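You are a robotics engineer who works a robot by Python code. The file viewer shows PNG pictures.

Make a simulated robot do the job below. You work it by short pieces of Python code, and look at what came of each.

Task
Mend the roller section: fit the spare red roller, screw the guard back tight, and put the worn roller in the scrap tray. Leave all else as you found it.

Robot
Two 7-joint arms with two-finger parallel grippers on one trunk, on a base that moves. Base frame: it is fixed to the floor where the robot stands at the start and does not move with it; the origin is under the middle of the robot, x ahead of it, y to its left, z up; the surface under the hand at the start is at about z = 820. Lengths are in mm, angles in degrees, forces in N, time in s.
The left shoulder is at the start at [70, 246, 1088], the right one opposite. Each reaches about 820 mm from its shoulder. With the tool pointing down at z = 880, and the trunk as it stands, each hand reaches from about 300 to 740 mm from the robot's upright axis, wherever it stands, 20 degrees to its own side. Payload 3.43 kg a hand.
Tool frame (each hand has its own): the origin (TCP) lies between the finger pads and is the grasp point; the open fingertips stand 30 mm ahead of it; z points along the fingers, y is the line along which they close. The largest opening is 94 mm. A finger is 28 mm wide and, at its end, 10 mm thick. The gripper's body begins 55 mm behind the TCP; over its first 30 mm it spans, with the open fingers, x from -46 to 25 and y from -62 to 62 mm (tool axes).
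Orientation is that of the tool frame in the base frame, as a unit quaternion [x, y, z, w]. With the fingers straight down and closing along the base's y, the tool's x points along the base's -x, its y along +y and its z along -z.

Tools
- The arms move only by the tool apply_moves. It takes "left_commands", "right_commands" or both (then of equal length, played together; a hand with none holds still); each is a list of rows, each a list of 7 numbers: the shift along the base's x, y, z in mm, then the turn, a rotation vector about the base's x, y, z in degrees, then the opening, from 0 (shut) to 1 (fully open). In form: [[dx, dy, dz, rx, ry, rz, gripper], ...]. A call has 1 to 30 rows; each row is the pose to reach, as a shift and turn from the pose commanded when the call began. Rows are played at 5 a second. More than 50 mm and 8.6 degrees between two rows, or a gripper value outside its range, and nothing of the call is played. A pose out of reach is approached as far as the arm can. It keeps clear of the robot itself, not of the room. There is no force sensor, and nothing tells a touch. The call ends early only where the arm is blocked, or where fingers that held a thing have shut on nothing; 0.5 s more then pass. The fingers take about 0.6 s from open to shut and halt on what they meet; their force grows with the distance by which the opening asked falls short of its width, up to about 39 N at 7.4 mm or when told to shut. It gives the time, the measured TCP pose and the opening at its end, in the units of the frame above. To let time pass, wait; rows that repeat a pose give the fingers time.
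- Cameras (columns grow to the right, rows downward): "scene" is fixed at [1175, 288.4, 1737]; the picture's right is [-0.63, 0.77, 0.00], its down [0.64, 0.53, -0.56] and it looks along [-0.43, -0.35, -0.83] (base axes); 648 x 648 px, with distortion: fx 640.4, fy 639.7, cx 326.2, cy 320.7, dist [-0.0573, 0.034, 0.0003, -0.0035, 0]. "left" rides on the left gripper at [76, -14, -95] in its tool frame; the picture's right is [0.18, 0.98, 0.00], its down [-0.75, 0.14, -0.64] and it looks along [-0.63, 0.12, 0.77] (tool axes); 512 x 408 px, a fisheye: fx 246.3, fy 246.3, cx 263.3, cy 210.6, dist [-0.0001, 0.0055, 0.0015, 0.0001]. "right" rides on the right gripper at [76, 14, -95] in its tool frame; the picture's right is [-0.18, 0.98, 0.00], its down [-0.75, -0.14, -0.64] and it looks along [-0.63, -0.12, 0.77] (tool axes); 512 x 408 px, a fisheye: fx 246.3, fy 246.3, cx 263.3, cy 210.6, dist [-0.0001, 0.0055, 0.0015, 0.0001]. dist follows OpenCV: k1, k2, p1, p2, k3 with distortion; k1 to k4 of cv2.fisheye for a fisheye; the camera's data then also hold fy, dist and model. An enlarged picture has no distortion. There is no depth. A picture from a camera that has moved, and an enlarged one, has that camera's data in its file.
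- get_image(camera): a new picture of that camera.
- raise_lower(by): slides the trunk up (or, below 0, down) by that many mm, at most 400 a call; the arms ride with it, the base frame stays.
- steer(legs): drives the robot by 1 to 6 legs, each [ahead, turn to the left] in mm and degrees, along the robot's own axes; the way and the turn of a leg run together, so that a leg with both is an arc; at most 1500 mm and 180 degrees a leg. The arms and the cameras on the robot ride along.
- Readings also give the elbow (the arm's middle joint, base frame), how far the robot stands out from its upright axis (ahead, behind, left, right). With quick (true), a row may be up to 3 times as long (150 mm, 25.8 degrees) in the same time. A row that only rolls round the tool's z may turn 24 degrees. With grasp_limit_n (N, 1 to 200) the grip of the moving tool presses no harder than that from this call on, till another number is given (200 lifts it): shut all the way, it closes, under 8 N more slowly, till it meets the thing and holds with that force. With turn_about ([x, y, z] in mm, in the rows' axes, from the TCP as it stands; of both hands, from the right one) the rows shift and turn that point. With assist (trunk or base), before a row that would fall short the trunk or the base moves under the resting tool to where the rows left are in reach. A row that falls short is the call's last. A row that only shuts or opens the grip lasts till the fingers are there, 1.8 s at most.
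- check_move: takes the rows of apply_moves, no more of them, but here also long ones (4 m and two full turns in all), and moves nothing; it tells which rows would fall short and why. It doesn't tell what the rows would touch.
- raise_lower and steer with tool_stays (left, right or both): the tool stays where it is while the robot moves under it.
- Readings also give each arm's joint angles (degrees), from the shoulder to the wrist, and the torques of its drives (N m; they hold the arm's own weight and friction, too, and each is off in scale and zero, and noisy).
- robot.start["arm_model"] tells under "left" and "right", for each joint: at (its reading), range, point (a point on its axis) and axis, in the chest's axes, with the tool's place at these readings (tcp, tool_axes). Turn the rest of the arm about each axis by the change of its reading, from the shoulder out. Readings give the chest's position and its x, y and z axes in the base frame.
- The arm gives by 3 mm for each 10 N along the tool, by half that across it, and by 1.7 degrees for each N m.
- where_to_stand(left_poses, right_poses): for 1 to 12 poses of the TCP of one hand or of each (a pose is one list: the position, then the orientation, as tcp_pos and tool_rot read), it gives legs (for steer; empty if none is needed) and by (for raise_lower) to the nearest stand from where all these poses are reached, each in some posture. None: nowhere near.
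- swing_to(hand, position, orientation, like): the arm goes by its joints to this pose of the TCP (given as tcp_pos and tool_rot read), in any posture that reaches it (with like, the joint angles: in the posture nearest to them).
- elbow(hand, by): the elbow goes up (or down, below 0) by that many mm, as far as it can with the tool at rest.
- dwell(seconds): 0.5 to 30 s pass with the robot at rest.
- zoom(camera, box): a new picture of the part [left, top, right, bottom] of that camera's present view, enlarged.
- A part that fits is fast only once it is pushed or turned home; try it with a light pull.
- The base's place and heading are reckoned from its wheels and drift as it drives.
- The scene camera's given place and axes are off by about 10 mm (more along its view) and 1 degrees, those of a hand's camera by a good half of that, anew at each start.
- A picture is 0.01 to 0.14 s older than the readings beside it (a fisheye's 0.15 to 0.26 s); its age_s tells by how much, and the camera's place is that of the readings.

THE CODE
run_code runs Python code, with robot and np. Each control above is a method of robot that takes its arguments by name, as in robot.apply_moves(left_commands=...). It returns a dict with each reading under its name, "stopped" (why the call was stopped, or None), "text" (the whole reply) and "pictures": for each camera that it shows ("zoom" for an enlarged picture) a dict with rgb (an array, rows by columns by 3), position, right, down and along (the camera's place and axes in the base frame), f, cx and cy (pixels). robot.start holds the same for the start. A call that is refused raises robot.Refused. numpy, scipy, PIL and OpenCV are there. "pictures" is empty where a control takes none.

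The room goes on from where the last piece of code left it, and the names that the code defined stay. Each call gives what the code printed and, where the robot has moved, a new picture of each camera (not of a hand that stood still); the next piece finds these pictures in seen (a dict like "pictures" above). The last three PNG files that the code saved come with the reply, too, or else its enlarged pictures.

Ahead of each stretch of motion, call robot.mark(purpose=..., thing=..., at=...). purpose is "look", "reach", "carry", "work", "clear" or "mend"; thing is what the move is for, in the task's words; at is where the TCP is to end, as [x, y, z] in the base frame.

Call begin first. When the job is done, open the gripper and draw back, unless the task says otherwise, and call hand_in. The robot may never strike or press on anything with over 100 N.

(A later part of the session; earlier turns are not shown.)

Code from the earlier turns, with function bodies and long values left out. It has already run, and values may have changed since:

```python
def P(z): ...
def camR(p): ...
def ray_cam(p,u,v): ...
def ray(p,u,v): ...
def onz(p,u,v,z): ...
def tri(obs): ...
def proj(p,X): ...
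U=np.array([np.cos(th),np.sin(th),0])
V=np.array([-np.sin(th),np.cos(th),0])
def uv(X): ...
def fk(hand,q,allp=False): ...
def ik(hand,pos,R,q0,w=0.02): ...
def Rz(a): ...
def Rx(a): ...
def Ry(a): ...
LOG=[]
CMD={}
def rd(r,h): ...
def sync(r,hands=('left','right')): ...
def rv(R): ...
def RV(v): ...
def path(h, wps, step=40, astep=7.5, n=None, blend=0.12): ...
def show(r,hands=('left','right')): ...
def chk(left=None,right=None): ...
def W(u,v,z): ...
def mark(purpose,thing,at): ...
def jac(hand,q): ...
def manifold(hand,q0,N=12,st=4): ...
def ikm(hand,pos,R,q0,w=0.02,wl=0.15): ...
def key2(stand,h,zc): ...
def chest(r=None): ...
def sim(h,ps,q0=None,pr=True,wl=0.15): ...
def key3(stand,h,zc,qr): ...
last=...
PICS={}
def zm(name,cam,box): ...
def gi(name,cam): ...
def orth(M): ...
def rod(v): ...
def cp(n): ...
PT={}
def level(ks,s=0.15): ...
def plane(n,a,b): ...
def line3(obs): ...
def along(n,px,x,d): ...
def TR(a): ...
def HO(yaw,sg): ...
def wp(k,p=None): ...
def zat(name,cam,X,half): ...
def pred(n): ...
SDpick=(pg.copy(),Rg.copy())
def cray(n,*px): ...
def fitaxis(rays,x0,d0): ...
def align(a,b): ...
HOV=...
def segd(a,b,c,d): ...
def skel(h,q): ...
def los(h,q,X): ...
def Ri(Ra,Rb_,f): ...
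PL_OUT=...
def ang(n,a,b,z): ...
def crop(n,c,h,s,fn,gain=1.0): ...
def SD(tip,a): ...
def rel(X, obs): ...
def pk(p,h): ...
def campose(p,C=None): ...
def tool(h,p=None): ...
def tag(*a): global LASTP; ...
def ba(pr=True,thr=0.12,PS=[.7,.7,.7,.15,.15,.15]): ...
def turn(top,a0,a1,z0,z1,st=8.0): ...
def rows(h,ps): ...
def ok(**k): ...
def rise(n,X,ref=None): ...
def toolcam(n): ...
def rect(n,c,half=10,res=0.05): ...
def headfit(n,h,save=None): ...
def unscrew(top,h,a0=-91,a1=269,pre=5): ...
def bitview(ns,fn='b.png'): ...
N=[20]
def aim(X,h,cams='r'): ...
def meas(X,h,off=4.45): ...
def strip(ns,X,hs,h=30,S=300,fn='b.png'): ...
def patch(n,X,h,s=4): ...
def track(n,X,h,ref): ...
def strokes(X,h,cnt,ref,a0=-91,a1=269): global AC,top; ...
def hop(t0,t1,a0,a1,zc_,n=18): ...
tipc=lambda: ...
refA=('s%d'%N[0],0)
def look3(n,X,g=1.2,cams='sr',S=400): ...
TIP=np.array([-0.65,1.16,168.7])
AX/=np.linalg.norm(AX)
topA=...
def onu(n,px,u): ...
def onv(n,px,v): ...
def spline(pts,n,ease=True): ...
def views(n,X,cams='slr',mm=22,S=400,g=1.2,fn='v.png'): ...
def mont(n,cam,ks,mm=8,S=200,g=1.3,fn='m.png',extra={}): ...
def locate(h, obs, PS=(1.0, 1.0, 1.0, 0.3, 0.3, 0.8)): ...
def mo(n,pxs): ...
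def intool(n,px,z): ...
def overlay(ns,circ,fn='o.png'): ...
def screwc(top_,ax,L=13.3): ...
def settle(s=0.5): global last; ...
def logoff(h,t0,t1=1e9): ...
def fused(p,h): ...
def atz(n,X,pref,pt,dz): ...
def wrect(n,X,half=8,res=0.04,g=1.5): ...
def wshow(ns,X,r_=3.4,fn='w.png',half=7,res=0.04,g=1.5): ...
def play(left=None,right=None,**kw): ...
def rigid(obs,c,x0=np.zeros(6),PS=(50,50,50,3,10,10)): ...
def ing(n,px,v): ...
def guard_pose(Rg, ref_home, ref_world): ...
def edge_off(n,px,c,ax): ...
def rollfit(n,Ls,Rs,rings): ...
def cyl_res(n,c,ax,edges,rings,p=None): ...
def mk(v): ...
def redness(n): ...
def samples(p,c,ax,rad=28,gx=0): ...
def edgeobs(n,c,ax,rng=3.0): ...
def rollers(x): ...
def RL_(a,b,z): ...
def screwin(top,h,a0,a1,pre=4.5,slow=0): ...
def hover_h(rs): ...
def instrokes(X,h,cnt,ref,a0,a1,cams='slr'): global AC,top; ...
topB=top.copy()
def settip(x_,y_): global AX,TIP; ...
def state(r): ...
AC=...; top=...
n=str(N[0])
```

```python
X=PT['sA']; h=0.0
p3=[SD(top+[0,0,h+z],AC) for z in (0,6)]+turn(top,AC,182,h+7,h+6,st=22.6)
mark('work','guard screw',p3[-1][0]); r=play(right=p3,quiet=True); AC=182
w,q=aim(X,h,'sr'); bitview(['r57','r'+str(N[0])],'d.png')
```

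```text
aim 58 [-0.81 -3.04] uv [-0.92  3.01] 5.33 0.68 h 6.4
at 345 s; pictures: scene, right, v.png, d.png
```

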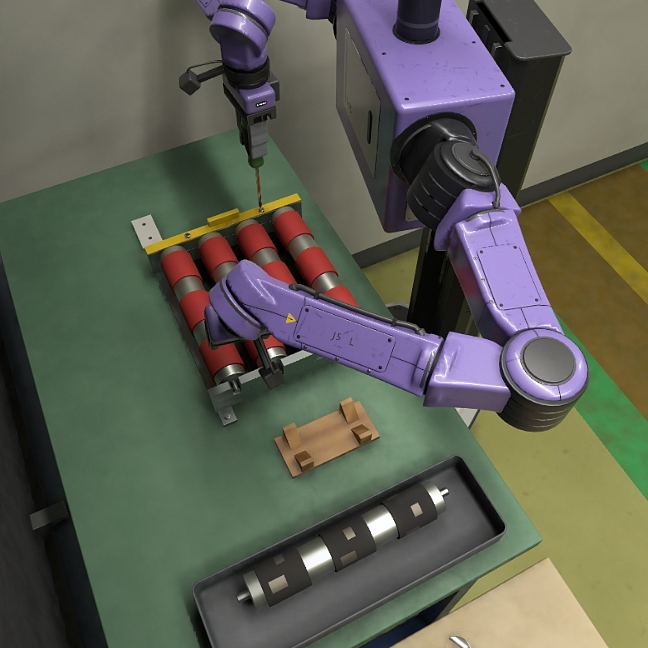

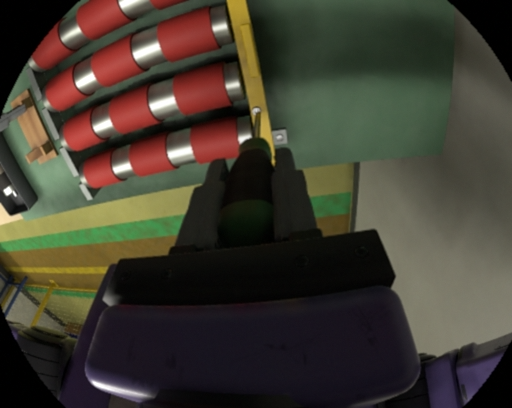

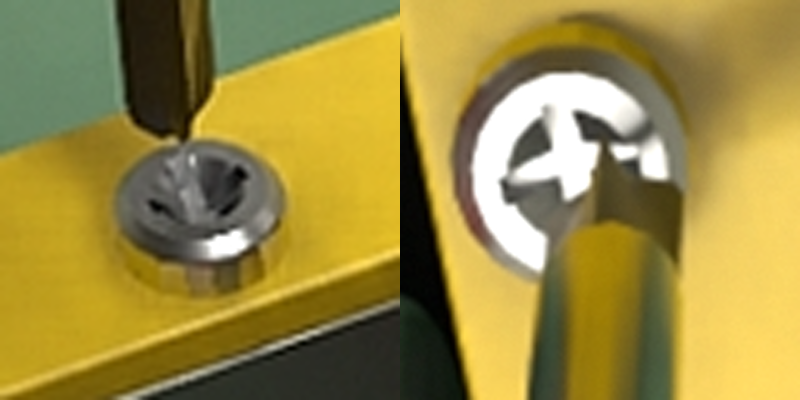

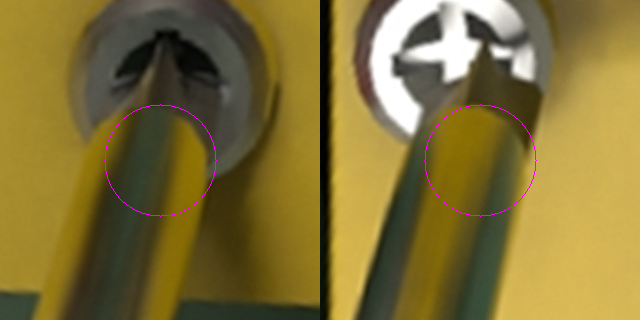

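```python
w,q=aim(X,h,'sr'); p,R=rd(robot.get_image(camera='right'),'right') if False else rd(last,'right'); print(uv(p+R@TIP), uv(tipc()))
```

```text
aim 59 [-0.82 -3.04] uv [-0.92  3.01] 5.34 0.69 h 6.4
[675.26 -38.98 892.76] [676.69 -37.5  893.87]
at 345 s; pictures: v.png
```

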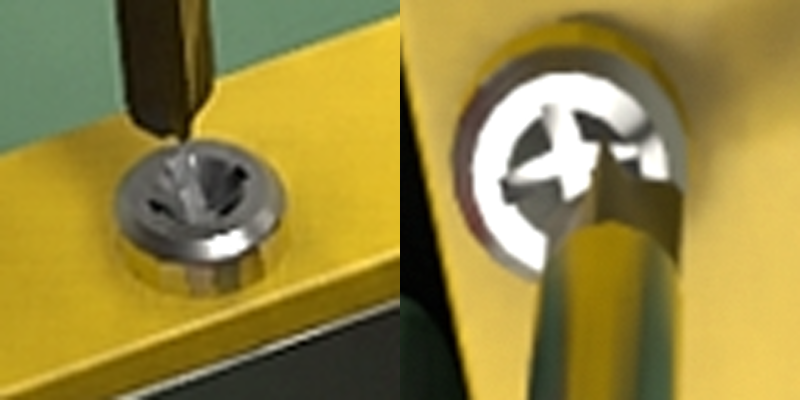

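```python
top=top+0.75*w
ps=[SD(top+[0,0,h+z],AC) for z in (4,1,-2.5,-8.5)]
mark('work','guard screw',ps[-1][0]); r=play(right=ps,quiet=True); state(r)
N[0]+=1; n=str(N[0]); look3(n,X,cams='sr')
```

```text
a 182 tq7 -0.05 lag -0.08 z 1055.3 w 29.7 j7 -51.7 tq1,4 5.03 0.37
at 346 s; pictures: scene, right, v.png
```

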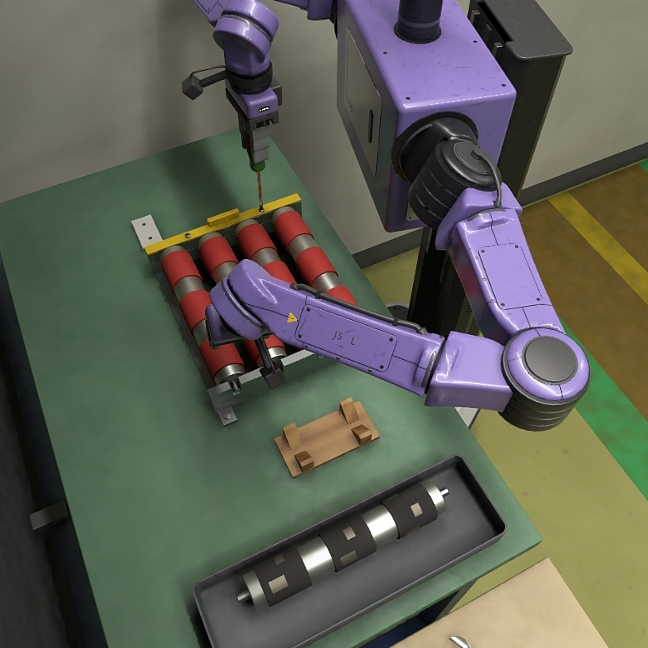

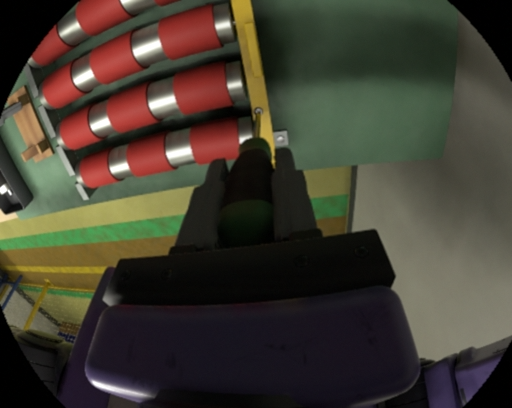

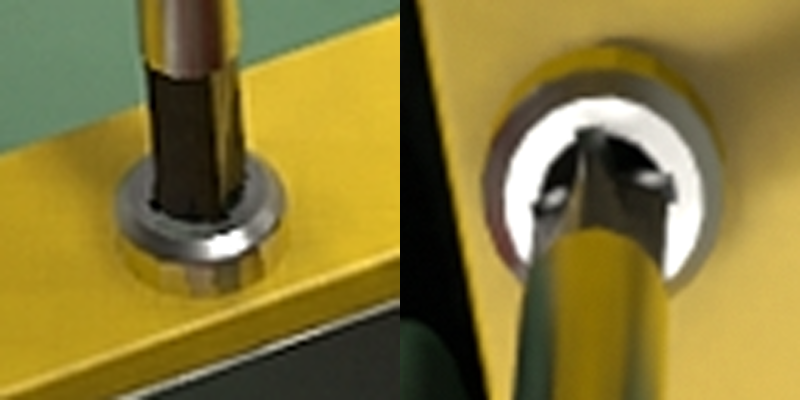

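```python
def creep(h,amin,da=15,tq=0.12,pre=8.5,zmax=1057.6):
    global AC
    while AC-da>=amin:
        ps=turn(top,AC,AC-da,h-pre,h-pre,st=22); r=play(right=ps,quiet=True); AC-=da
        t=state(r)
        if r['stopped'] or t>tq or rd(r,'right')[0][2]>zmax+h: break
    return r
mark('work','guard screw',CMD['right'][0]); r=creep(0,47)
N[0]+=1; n=str(N[0]); look3(n,X,cams='sr'); print(track('s'+n,X,0,refA))
```

```text
a 167 tq7 0.17 lag 0.65 z 1055.5 w 30.0 j7 -40.8 tq1,4 6.31 0.22
(np.float64(0.0), np.float64(-0.0), 10.5)
at 346 s; pictures: scene, right, v.png
```

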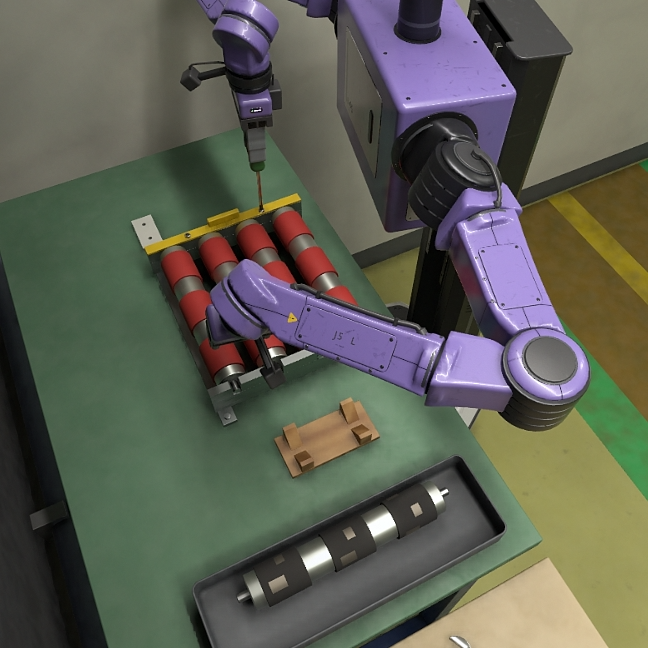

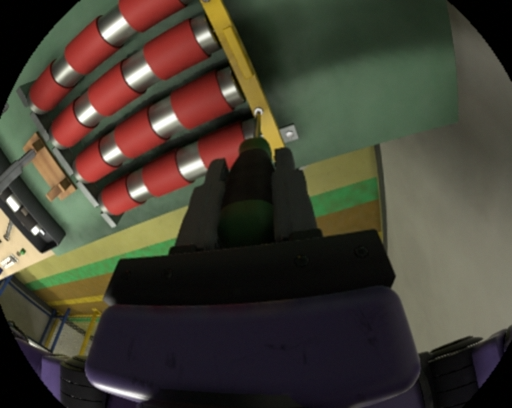

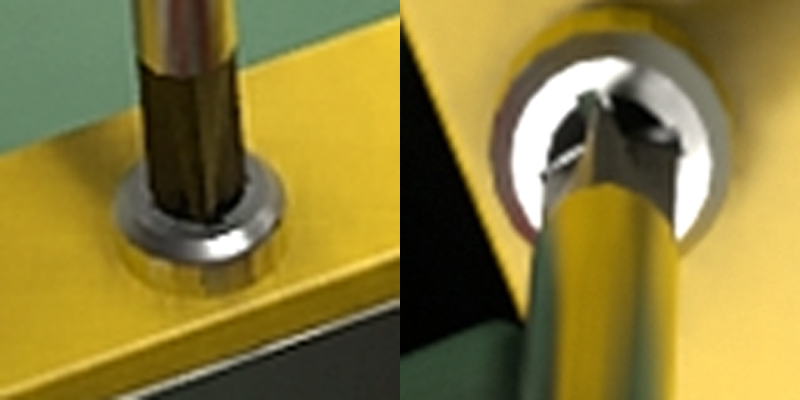

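```python
for i in range(3):
    r=play(right=[SD(top+[0,0,-9.5],AC-6)],quiet=True); AC-=6; t=state(r)
    if r['stopped'] or t>0.7 or rd(r,'right')[0][2]>1057 or r['right_gripper_width']>30.9: break
N[0]+=1; n=str(N[0]); look3(n,X,cams='sr'); bitview(['r60','r61','r'+n],'d.png')
```

```text
a 161 tq7 0.16 lag 0.82 z 1055.5 w 30.0 j7 -35.0 tq1,4 4.86 0.17
a 155 tq7 0.29 lag 0.81 z 1055.1 w 30.0 j7 -30.0 tq1,4 5.51 0.15
a 149 tq7 0.32 lag 1.22 z 1055.1 w 30.0 j7 -25.7 tq1,4 5.53 -0.08
at 348 s; pictures: scene, right, v.png, d.png
```

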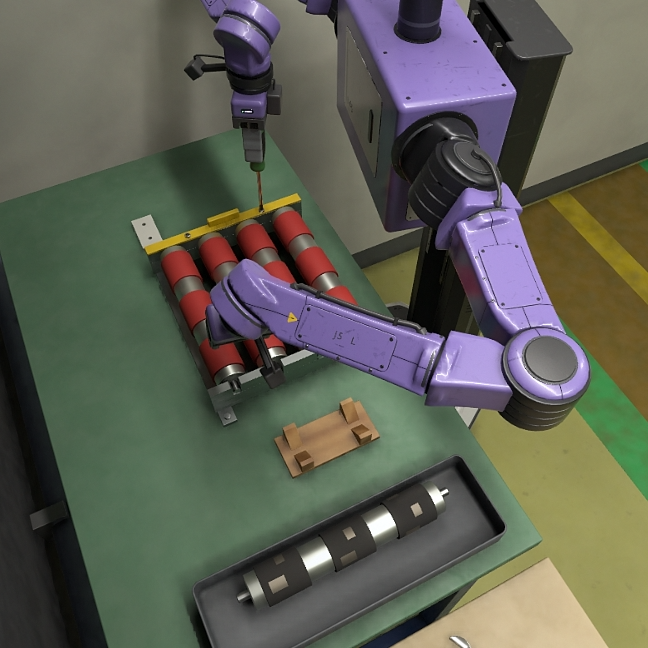

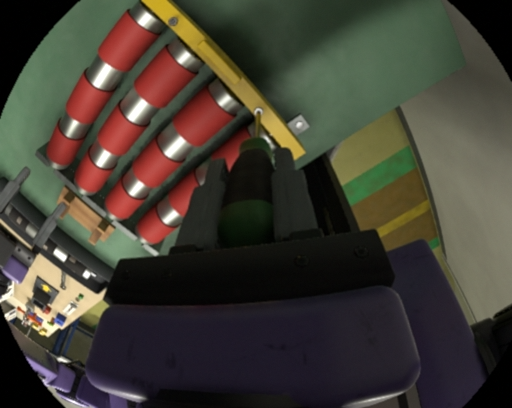

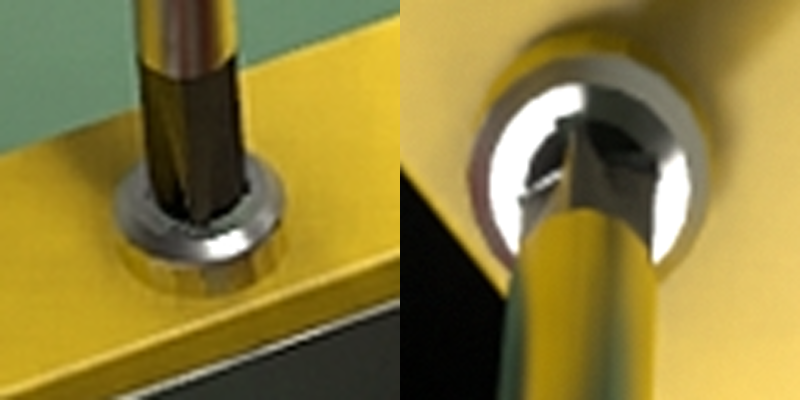

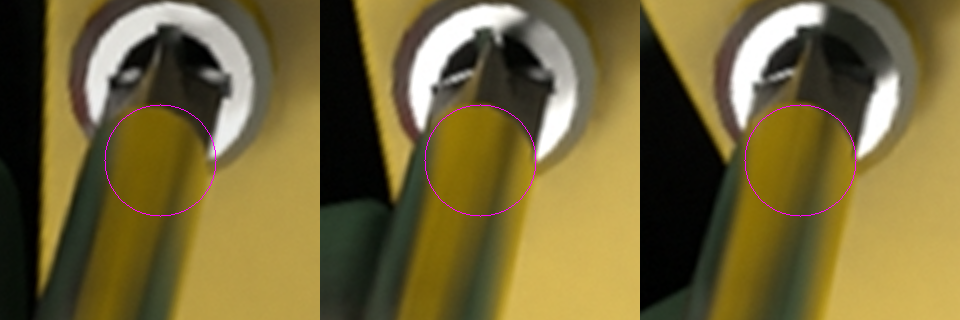

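```python
for i in range(3):
    r=play(right=[SD(top+[0,0,-10.5],AC-6)],quiet=True); AC-=6; t=state(r)
    if r['stopped'] or t>0.65 or rd(r,'right')[0][2]>1056.5 or r['right_gripper_width']>30.9: break
N[0]+=1; n=str(N[0]); look3(n,X,cams='sr'); bitview(['r60','r62','r'+n],'d.png')
```

```text
a 143 tq7 0.41 lag 1.07 z 1055.6 w 30.0 j7 -20.3 tq1,4 4.43 0.09
a 137 tq7 0.49 lag 1.09 z 1055.6 w 30.0 j7 -15.4 tq1,4 4.72 0.14
a 131 tq7 0.54 lag 1.4 z 1055.7 w 30.0 j7 -10.9 tq1,4 4.71 0.67
at 351 s; pictures: scene, right, v.png, d.png
```

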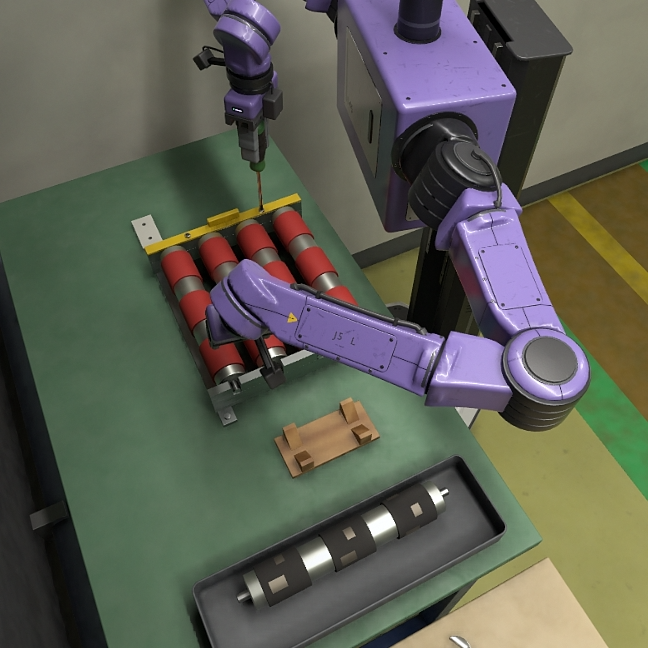

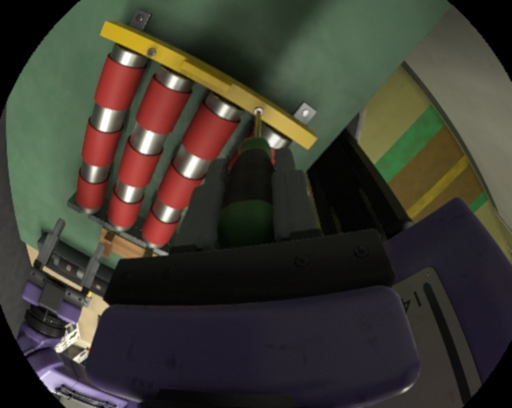

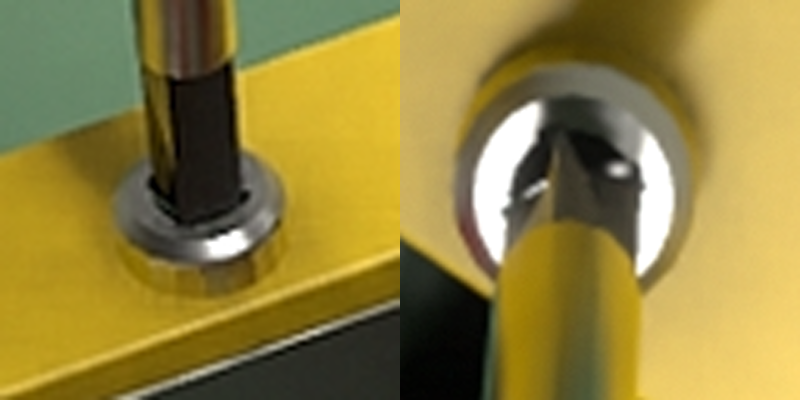

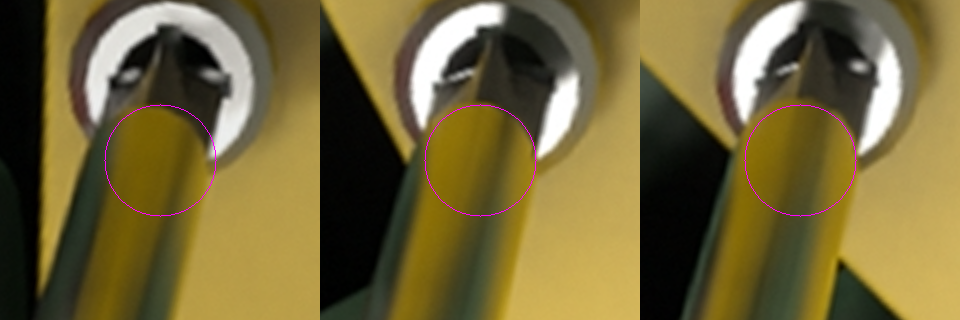

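```python
tp=0.54
for i in range(3):
    r=play(right=[SD(top+[0,0,-11],AC-7)],quiet=True); AC-=7; t=state(r)
    if r['stopped'] or t>0.74 or t<tp+0.01 or not 1054.3<rd(r,'right')[0][2]<1056.5 or r['right_gripper_width']>30.6: break
    tp=t
N[0]+=1; n=str(N[0]); look3(n,X,cams='sr'); bitview(['r60','r63','r'+n],'d.png')
```

```text
a 124 tq7 0.56 lag 1.71 z 1055.9 w 30.0 j7 -5.0 tq1,4 4.29 0.78
a 117 tq7 0.7 lag 1.65 z 1055.8 w 30.0 j7 0.2 tq1,4 4.43 0.68
a 110 tq7 0.78 lag 1.92 z 1055.1 w 30.0 j7 6.3 tq1,4 4.41 0.4
at 353 s; pictures: scene, right, v.png, d.png
```

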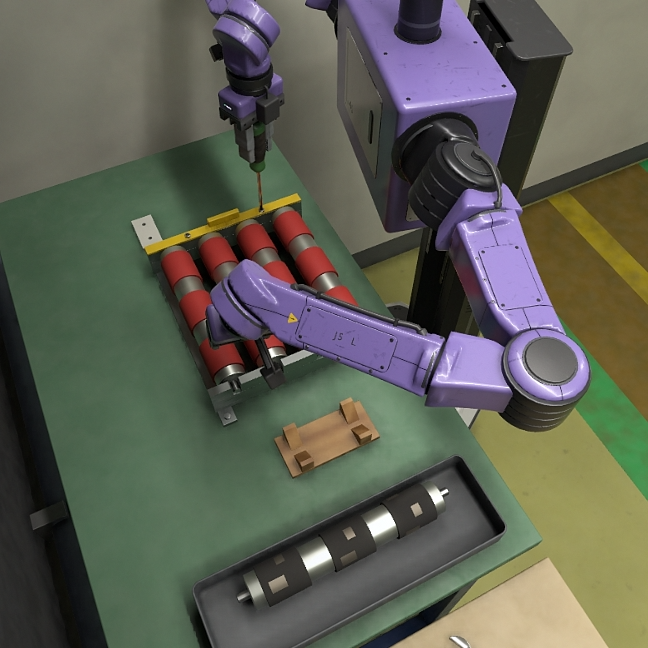

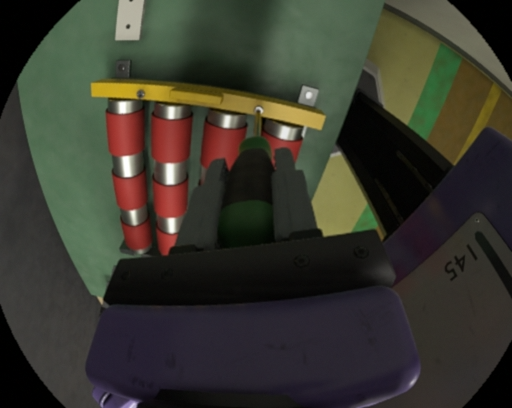

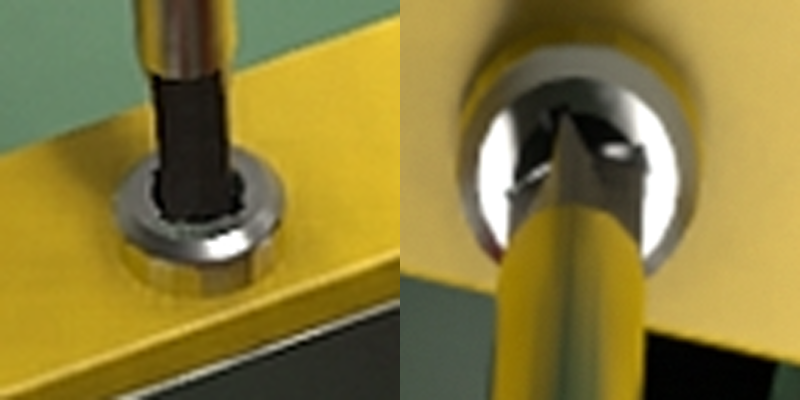

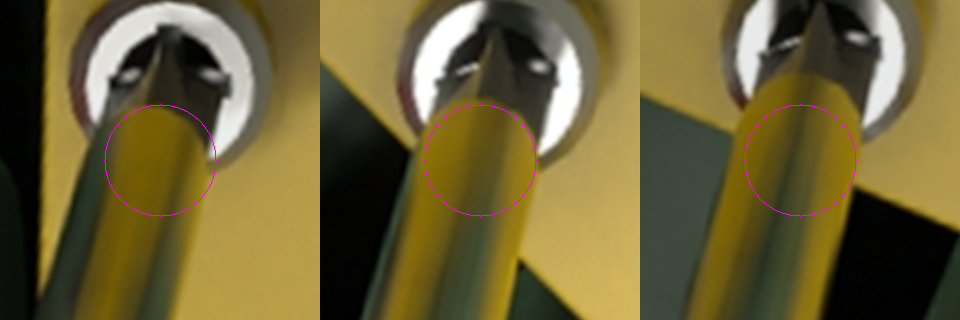

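```python
topA=top.copy(); hB=1.07
l0=[SD(top+[0,0,-4],AC+2),SD(top+[0,0,2],AC+3),SD(top+[0,0,8],AC+3)]
settip(-2.0,1.4)
hp=hop(top+[0,0,8],topB+[0,0,hB+6],AC+3,255,920,n=11)
ps=l0+hp
print(ok(right=ps)); q=sim('right',ps)
```

```text
every row is in reach
True
[ 676.  -36. 1053.] [ 113.   30.   89.  128.  -36. -105.    5.] 0.0 el [ 614. -363. 1256.]
[ 676.  -36. 1059.] [ 113.   30.   89.  128.  -35. -105.    5.] 0.0 el [ 613. -363. 1258.]
[ 676.  -36. 1065.] [ 114.   30.   90.  128.  -34. -106.    4.] 0.0 el [ 611. -363. 1262.]
[ 677.  -36. 1078.] [ 112.   30.   93.  127.  -31. -110.   -6.] 0.0 el [ 613. -365. 1255.]
[ 685.  -36. 1087.] [ 110.   30.   96.  125.  -30. -114.  -18.] 0.0 el [ 618. -364. 1246.]
[ 701.  -36. 1089.] [ 106.   29.   99.  122.  -30. -118.  -30.] 0.0 el [ 626. -361. 1231.]
[ 721.  -36. 1089.] [ 102.   27.  101.  118.  -31. -123.  -42.] 0.0 el [ 635. -355. 1215.]
[ 744.  -36. 1089.] [  98.   25.  104.  113.  -31. -128.  -55.] 0.0 el [ 644. -348. 1199.]
[ 768.  -36. 1089.] [  95.   23.  105.  108.  -32. -131.  -68.] 0.0 el [ 651. -339. 1188.]
[ 790.  -36. 1089.] [  95.   21.  105.  103.  -33. -132.  -85.] 0.0 el [ 655. -332. 1187.]
[ 807.  -36. 1089.] [  95.   20.  104.   99.  -34. -132. -100.] 0.0 el [ 659. -325. 1187.]
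[ 818.  -36. 1086.] [  95.   19.  104.   97.  -35. -132. -115.] 0.0 el [ 661. -321. 1186.]
[ 820.  -36. 1077.] [  94.   19.  104.   97.  -36. -132. -128.] 0.0 el [ 662. -320. 1179.]
[ 820.  -36. 1064.] [  90.   19.  106.   97.  -38. -133. -140.] 0.0 el [ 663. -320. 1163.]
at 353 s; pictures: scene
```

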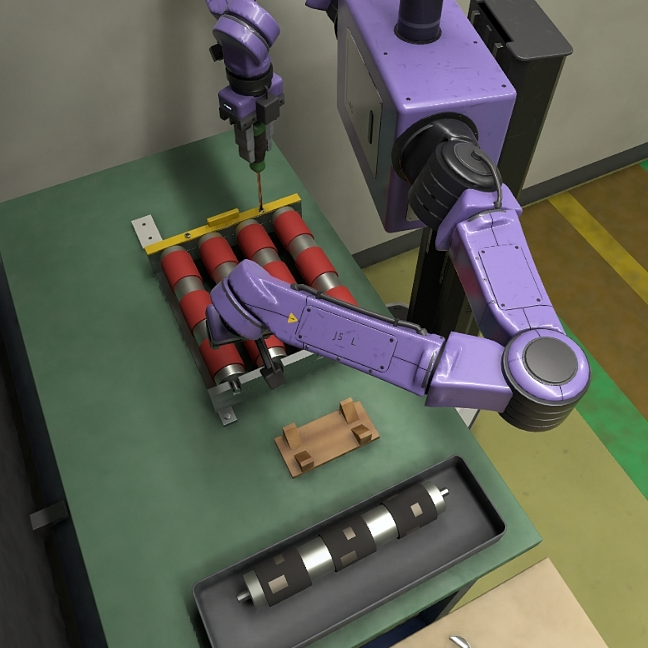

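```python
mark('reach','guard screw',ps[-1][0]); r=play(right=ps,quick=True); AC=255; top=topB.copy(); X=PT['sB']; h=hB
w,q=aim(X,h,'sr'); bitview(['r60','r64','r'+str(N[0])],'d.png')
```

```text
right pos [ 727.5 -377.4 1063. ] uv [ 818.84  -34.59 1063.  ] d [-0.81  1.66 -0.62] dR [ 0.33 -0.06 -0.05] w 29.7 
   q [85.8, 17.5, 110.6, 98.1, -36.6, -140.1, -134.0] tq [13.87, 0.72, 7.57, 1.24, 0.05, 0.03, -0.06] elb [ 665. -312. 1143.]
t 356.2 stopped None chest [380.4, -107.7, 1152.4] [381.0, -106.5, -38.0]
aim 65 [0.25 1.58] uv [ 1.59 -0.17] 4.92 0.68 h 6.4
at 356 s; pictures: scene, right, v.png, d.png
```

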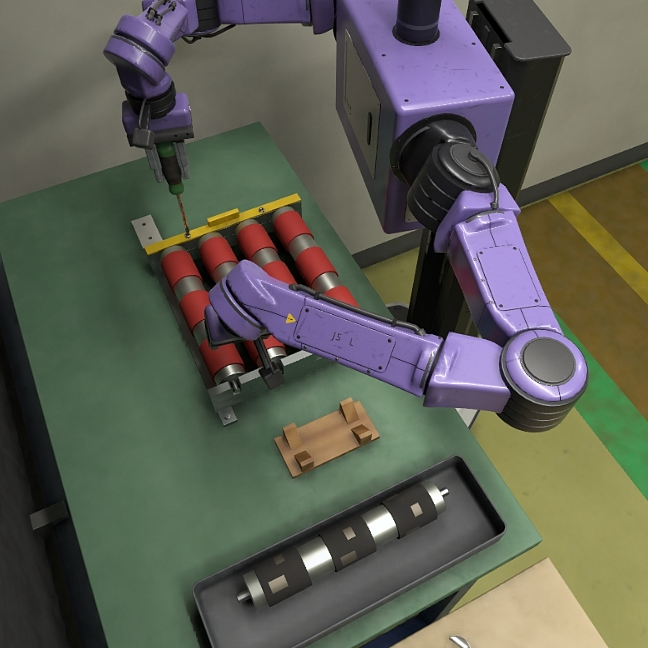

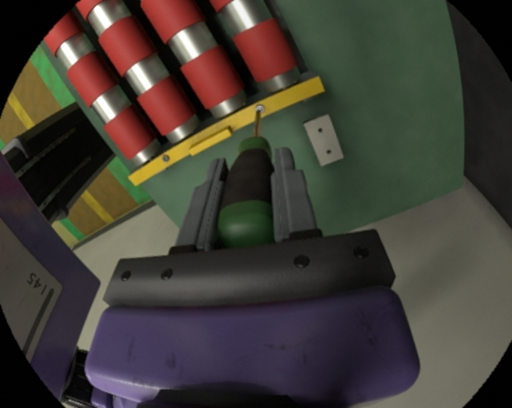

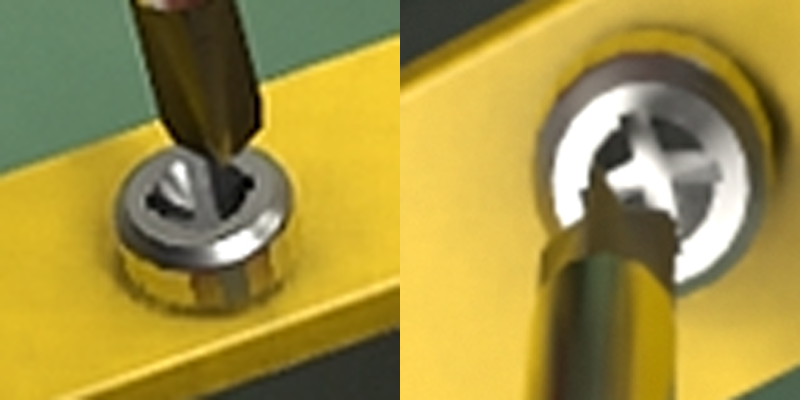

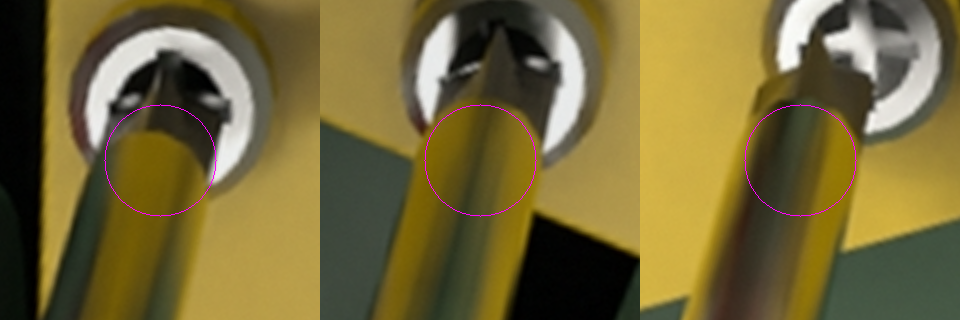

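```python
top=top+0.9*U-0.4*V
ps=screwin(top,h,255,-105,pre=5)
print(ok(right=ps)); mark('work','guard screw',ps[-1][0]); r=play(right=ps,quiet=True); AC=-105; state(r)
N[0]+=1; n=str(N[0]); look3(n,X,cams='sr'); print(track('s'+n,X,h-1,('s7a',0))); bitview(['r65','r'+n],'d.png')
```

```text
every row is in reach
True
a -105 tq7 0.03 lag 0.56 z 1056.2 w 29.9 j7 154.3 tq1,4 7.62 -3.5
(np.float64(0.21), np.float64(0.05), 11.2)
at 361 s; pictures: scene, right, v.png, d.png
```

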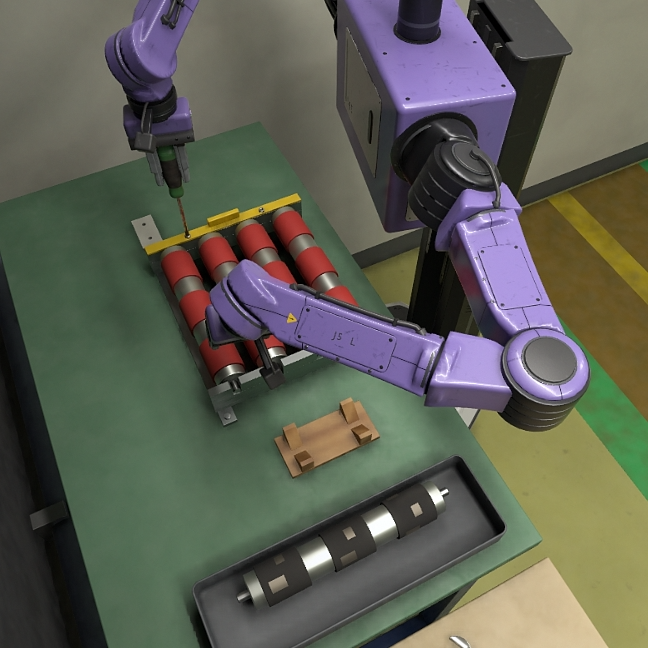

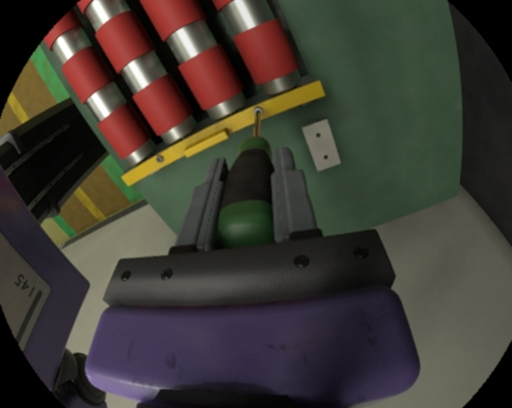

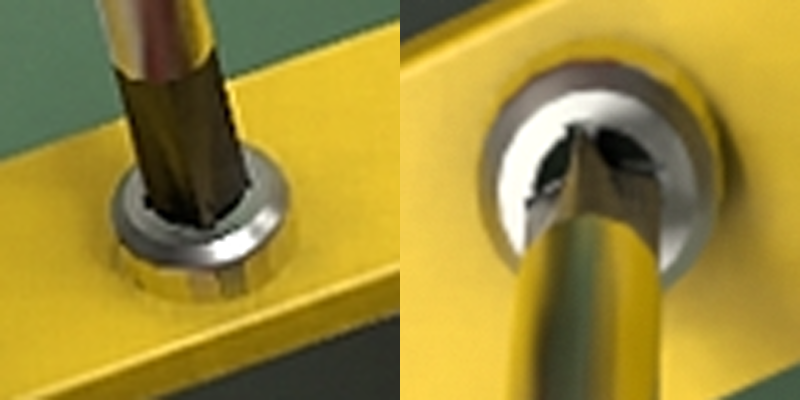

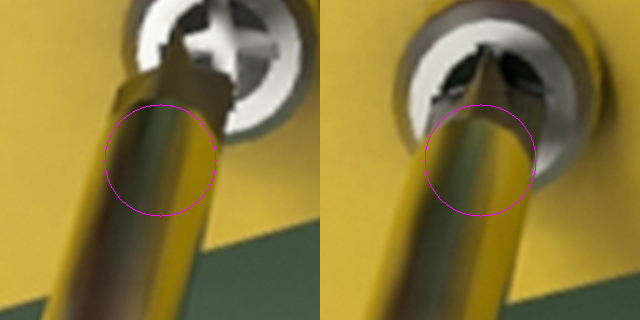

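```python
settip(-2.6,1.3); h=0.15
p3=[SD(top+[0,0,h+z],AC) for z in (1,6)]+turn(top,AC,165,h+7,h+6,st=22.6)
mark('work','guard screw',p3[-1][0]); r=play(right=p3,quiet=True); AC=165
w,q=aim(X,h,'sr'); p,R=rd(last,'right'); print(uv(p+R@TIP), uv(tipc()))
```

```text
aim 67 [-1.48 -1.33] uv [-1.08  1.66] 5.26 0.66 h 6.4
[821.24 -37.12 893.38] [821.04 -36.63 893.98]
at 364 s; pictures: scene, right, v.png
```

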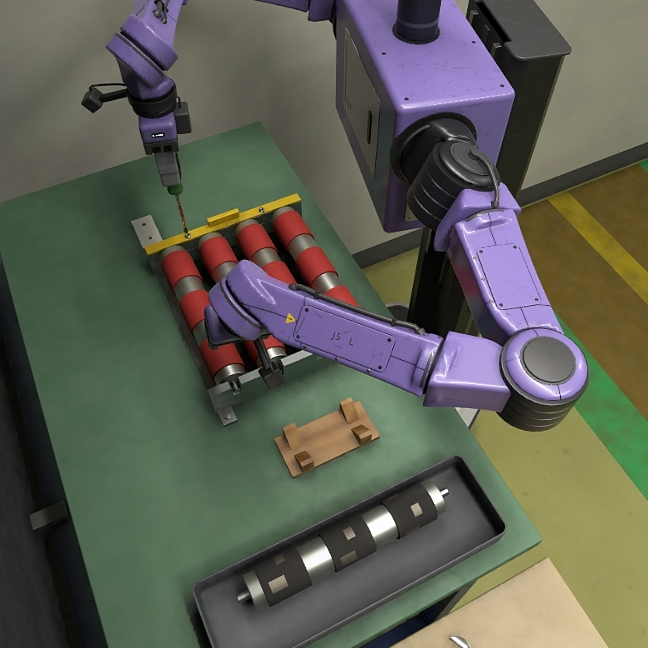

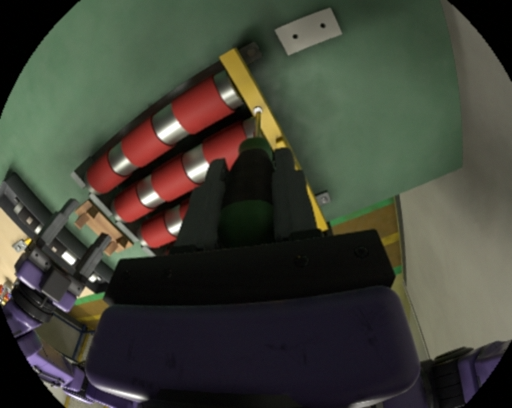

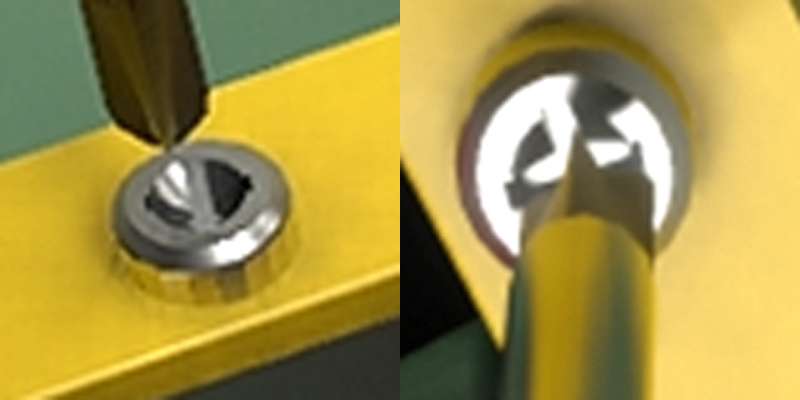

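```python
top=top+0.7*w
ps=[SD(top+[0,0,h+z],AC) for z in (3,-1.5,-8.5)]+turn(top,165,101,-9,-9.5,st=16)
mark('work','guard screw',ps[-1][0]); r=play(right=ps,quiet=True); AC=101; state(r)
N[0]+=1; n=str(N[0]); look3(n,X,cams='sr'); print(track('s'+n,X,0,('s7a',0))); bitview(['r67','r'+n],'d.png')
```

```text
a 101 tq7 0.36 lag 1.09 z 1055.6 w 29.9 j7 -4.7 tq1,4 6.86 0.28
(np.float64(0.04), np.float64(0.07), 8.7)
at 366 s; pictures: scene, right, v.png, d.png
```

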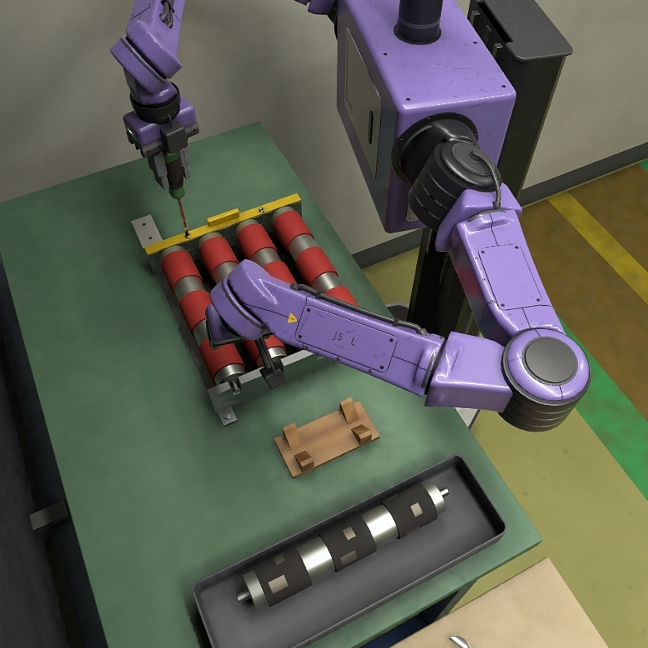

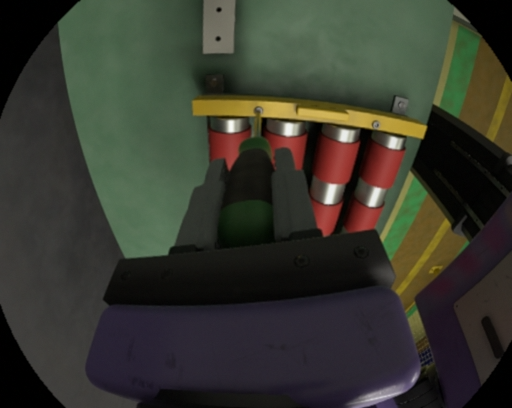

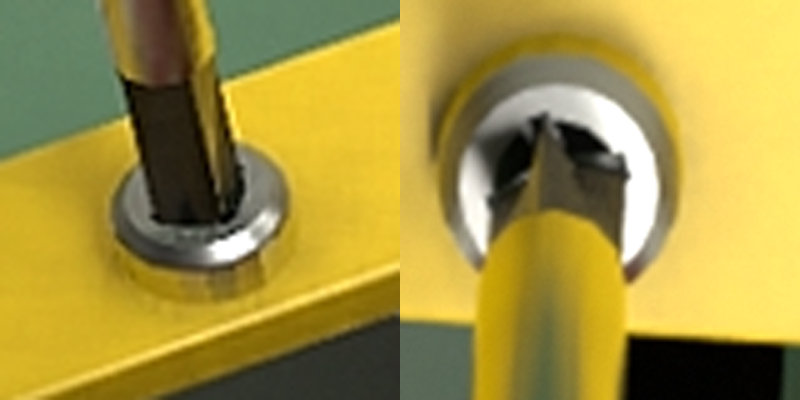

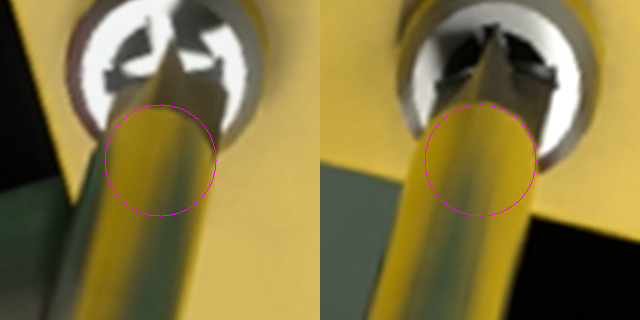

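```python
ps=turn(top,101,61,-10.5,-11,st=8)
mark('work','guard screw',ps[-1][0]); r=play(right=ps,quiet=True); AC=61; state(r)
N[0]+=1; n=str(N[0]); look3(n,X,cams='sr'); print(track('s'+n,X,0,('s7a',0))); bitview(['r68','r'+n],'d.png')
```

```text
a 61 tq7 0.85 lag 1.92 z 1055.5 w 30.0 j7 27.4 tq1,4 5.59 0.04
(np.float64(0.04), np.float64(0.07), 9.1)
at 367 s; pictures: scene, right, v.png, d.png
```

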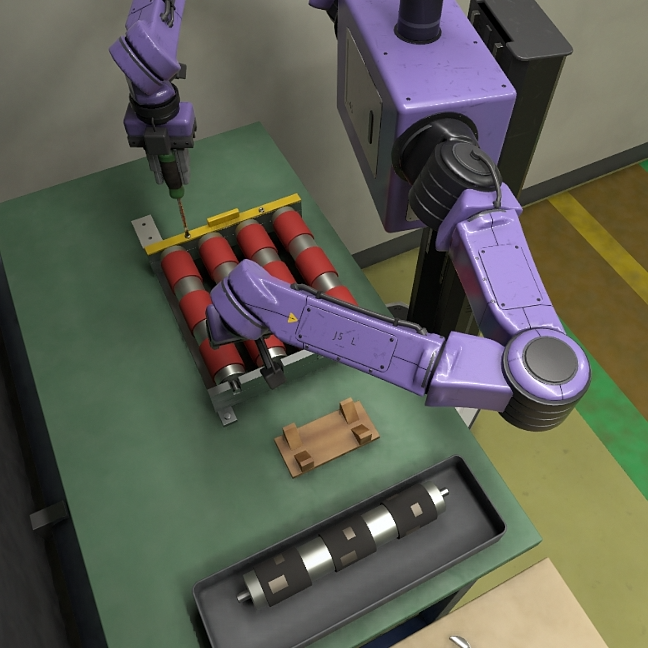

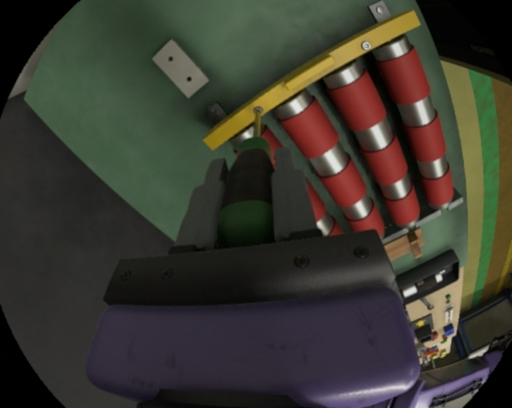

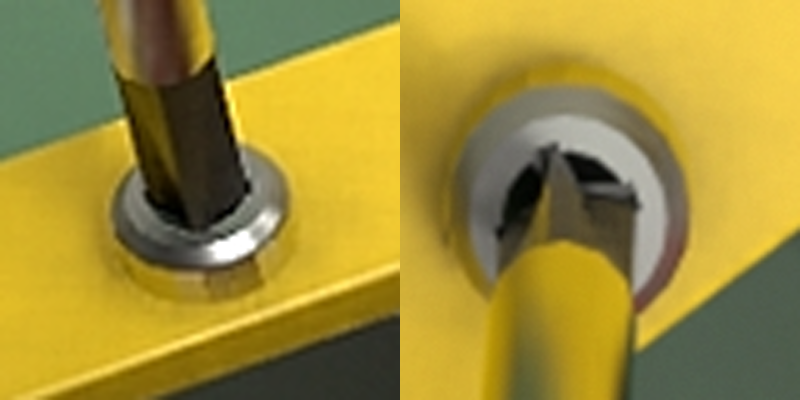

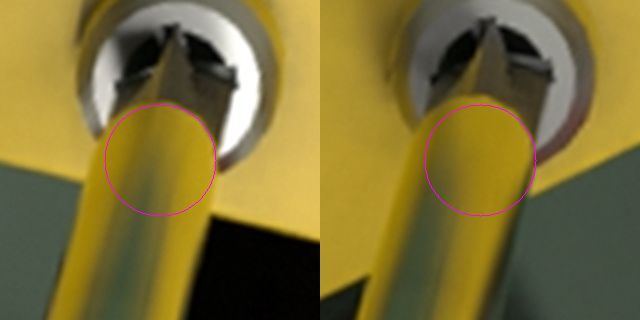

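```python
topB=top.copy(); settip(-2.2,1.2)
for h_ in HOV: print(h_,uv(HOV[h_][0]),HOV[h_][1].round(3),HOV[h_][2])
for p in PL_OUT: print(uv(p[0]).round(),uv(p[1][:,2]).round(2),round(p[2],2))
print('CMD',uv(CMD['left'][0]),CMD['left'][1].round(2),CMD['left'][2])
pl,Rl=HOV['left'][:2]; pr,Rr=HOV['right'][:2]
tp_=pr+Rr@TIP; ax=Rr@AX
print('tip in left',Rl.T@(tp_-pl),'axis',Rl.T@ax,'neck',Rl.T@(tp_-117*ax-pl))
pg,Rg=SDpick; print(uv(pg),Rg.round(3)); print('orig tip in left',Rg.T@(W(1027.5,-54.5,824)-pg))
for i in range(0,8):
    r_,c=LOG[i]; print(i,r_.get('time'),'L',uv(rd(r_,'left')[0]).round(1),r_['left_joint angles'],r_['left_gripper_width'],'R',uv(rd(r_,'right')[0]).round(1),r_['right_joint angles'],r_['right_gripper_width'])
print(last['left_joint angles'],last['right_joint angles']); print(list(PICS)[:60]); print({k:v for k,v in PT.items() if ':' in k})
```

```text
left [ 894.8   -12.18 1025.04] [[ 0.   -0.58  0.82]
 [ 0.   -0.82 -0.58]
 [ 1.    0.01 -0.  ]] 0.0
right [ 913.85  -16.5  1076.5 ] [[-0.5  -0.87 -0.01]
 [-0.87  0.5  -0.  ]
 [ 0.01  0.01 -1.  ]] 0.0
[ 895.  -12. 1025.] [ 0.98 -0.18 -0.  ] 0.7
[ 889.  -11. 1024.] [ 0.99 -0.16 -0.02] 0.7
[ 870.   -8. 1019.] [ 0.99 -0.13 -0.09] 0.7
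[ 851.   -1. 1014.] [ 0.98 -0.08 -0.18] 0.7
[ 846.   12. 1009.] [ 0.96 -0.05 -0.27] 0.7
[ 849.   27. 1006.] [ 0.93 -0.02 -0.36] 0.7
[ 852.   43. 1002.] [ 0.89 -0.   -0.46] 0.7
[855.  58. 998.] [ 0.84  0.01 -0.54] 0.7
[858.  74. 994.] [ 0.78  0.01 -0.62] 0.7
[861.  89. 990.] [ 0.71 -0.   -0.7 ] 0.7
[863. 105. 987.] [ 0.64 -0.02 -0.77] 0.7
[861. 122. 984.] [ 0.56 -0.05 -0.83] 0.7
[856. 141. 982.] [ 0.48 -0.08 -0.87] 0.7
[851. 160. 980.] [ 0.4  -0.13 -0.91] 0.7
[846. 179. 978.] [ 0.31 -0.18 -0.93] 0.7
[841. 198. 976.] [ 0.23 -0.23 -0.95] 0.7
[835. 217. 974.] [ 0.15 -0.29 -0.94] 0.7
[830. 236. 972.] [ 0.07 -0.36 -0.93] 0.7
[826. 250. 970.] [ 0.02 -0.41 -0.91] 0.7
[825. 255. 970.] [-0.   -0.42 -0.91] 0.7
CMD [825. 255. 970.] [[ 0.53  0.83 -0.18]
 [ 0.74 -0.56 -0.38]
 [-0.42  0.07 -0.91]] 0.7
tip in left [-117.22   -0.58   17.19] axis [-1.   -0.01 -0.01] neck [-0.24  0.25 18.74]
[1015.61   59.33  850.57] [[ 0.33  0.94  0.02]
 [ 0.94 -0.33  0.06]
 [ 0.06  0.   -1.  ]]
orig tip in left [-115.93   -0.02   19.13]
0 None L [ 515.2  316.1 1105. ] [135.7, -8.1, 23.8, 47.5, 23.4, -107.6, 57.3] 94.1 R [ 468.7   10.4 1085.3] [146.3, 46.3, 56.7, 110.0, -17.8, -108.7, 87.1] 94.2
1 None L [ 944.9   86.2 1082.1] [135.4, -7.8, 22.4, 55.8, 18.6, -96.0, 52.3] 94.1 R [ 857.5 -107.8 1107.1] [133.2, 26.8, 59.3, 83.8, -18.0, -106.4, 79.3] 94.2
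2 None L [1021.8   59.3  899.2] [114.5, 4.9, 27.4, 64.6, -13.5, -67.5, -26.4] 59.1 R [ 875.7 -183.5 1141.5] [147.3, 15.0, 36.5, 84.0, -3.0, -92.5, 61.5] 94.2
3 None L [1015.    59.   851.2] [108.8, 0.8, 24.5, 61.3, -15.3, -65.4, -24.6] 26.4 R [ 875.7 -183.2 1141.6] [147.3, 15.0, 36.5, 84.0, -3.0, -92.5, 61.5] 94.2
4 None L [ 895.5  -13.7 1024.4] [132.6, -10.1, 36.8, 122.9, -110.7, -111.3, 12.9] 26.4 R [ 914.3  -14.8 1162.9] [128.1, -2.5, 64.9, 57.3, -8.1, -112.1, -4.6] 65.0
5 None L [ 896.3  -13.  1025.6] [132.6, -10.0, 36.8, 122.8, -110.8, -111.0, 12.7] 26.4 R [ 914.9  -18.7 1076.5] [121.5, 1.0, 63.8, 67.2, -20.1, -99.3, -11.5] 30.6
6 None L [825.4 254.2 970. ] [145.6, 98.6, 35.0, 131.4, -51.9, -90.6, -25.4] 65.4 R [ 915.3  -19.  1076.3] [121.5, 0.9, 63.8, 67.1, -20.2, -99.2, -11.5] 30.6
7 None L [825.9 254.4 969.8] [145.6, 98.5, 35.0, 131.3, -51.9, -90.7, -25.4] 65.4 R [ 818.2  -33.2 1065.9] [157.3, -8.7, 34.5, 98.0, 13.1, -68.8, 134.0] 30.6
[110.5, 95.0, 68.5, 131.5, -51.2, -85.0, -27.9] [120.4, 17.6, 73.0, 98.3, -33.5, -96.9, 27.4]
['z1', 'z2', 'z3', 'z4', 'z5', 'z6', 'z7', 'z8', 'z9', 'za', 'zb', 'zd', 'ze', 'zr1', 'l1a', 'l1b', 'r1a', 'l2', 'l2a', 'l2b', 'l2c', 's2a', 'r2', 'r2a', 's2b', '_right', 'r2b', 'r2c', 'l3b', '_scene', 's4a', 'l4a', 'r4a', 'r4b', 'r4c', 'r4d', 's4b', 's4c', 'r4e', 's5a', 's6a', '_left', 'l6a', 'r6a', 'l6b', 'l6c', 'r6b', 'r6c', 'r6d', 'l6d', 'r6e', 's7a', 'l7a', 'r7a', 'r7b', 'r7c', 's7b', 's8', 'l8', 'r8']
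{'L:pp59': array([13.29, 30.41, 29.81]), 'L:mp59': array([-13.24,  30.23,  29.96]), 'L:pm59': array([ 13.49, -30.45,  29.88]), 'L:b1': array([ 24.37, -39.39, -64.45]), 'L:b3': array([ 24.6 ,  21.51, -64.54]), 'L:b4': array([ 24.37,  39.36, -64.43]), 'R:pm': array([ 13.29, -48.11,  29.7 ]), 'R:mm': array([-13.63, -48.03,  29.55]), 'R:pp': array([13.42, 48.02, 29.7 ]), 'R:b2': array([ 24.64, -21.47, -64.51]), 'R:b3': array([ 24.59,  21.54, -64.55]), 'R:b4': array([ 24.36,  39.32, -64.39]), 'L:b2': array([ 24.63, -21.47, -64.52]), 'R:tip': array([ -2.2,   1.2, 168.7]), 'R:col': array([ -2.04,   1.09, 153.2 ]), 'L:cp': array([13.2 ,  5.85, 29.6 ]), 'L:cm': array([13.2 , -5.85, 29.6 ])}
at 367 s; pictures: none, as the robot has not moved
```

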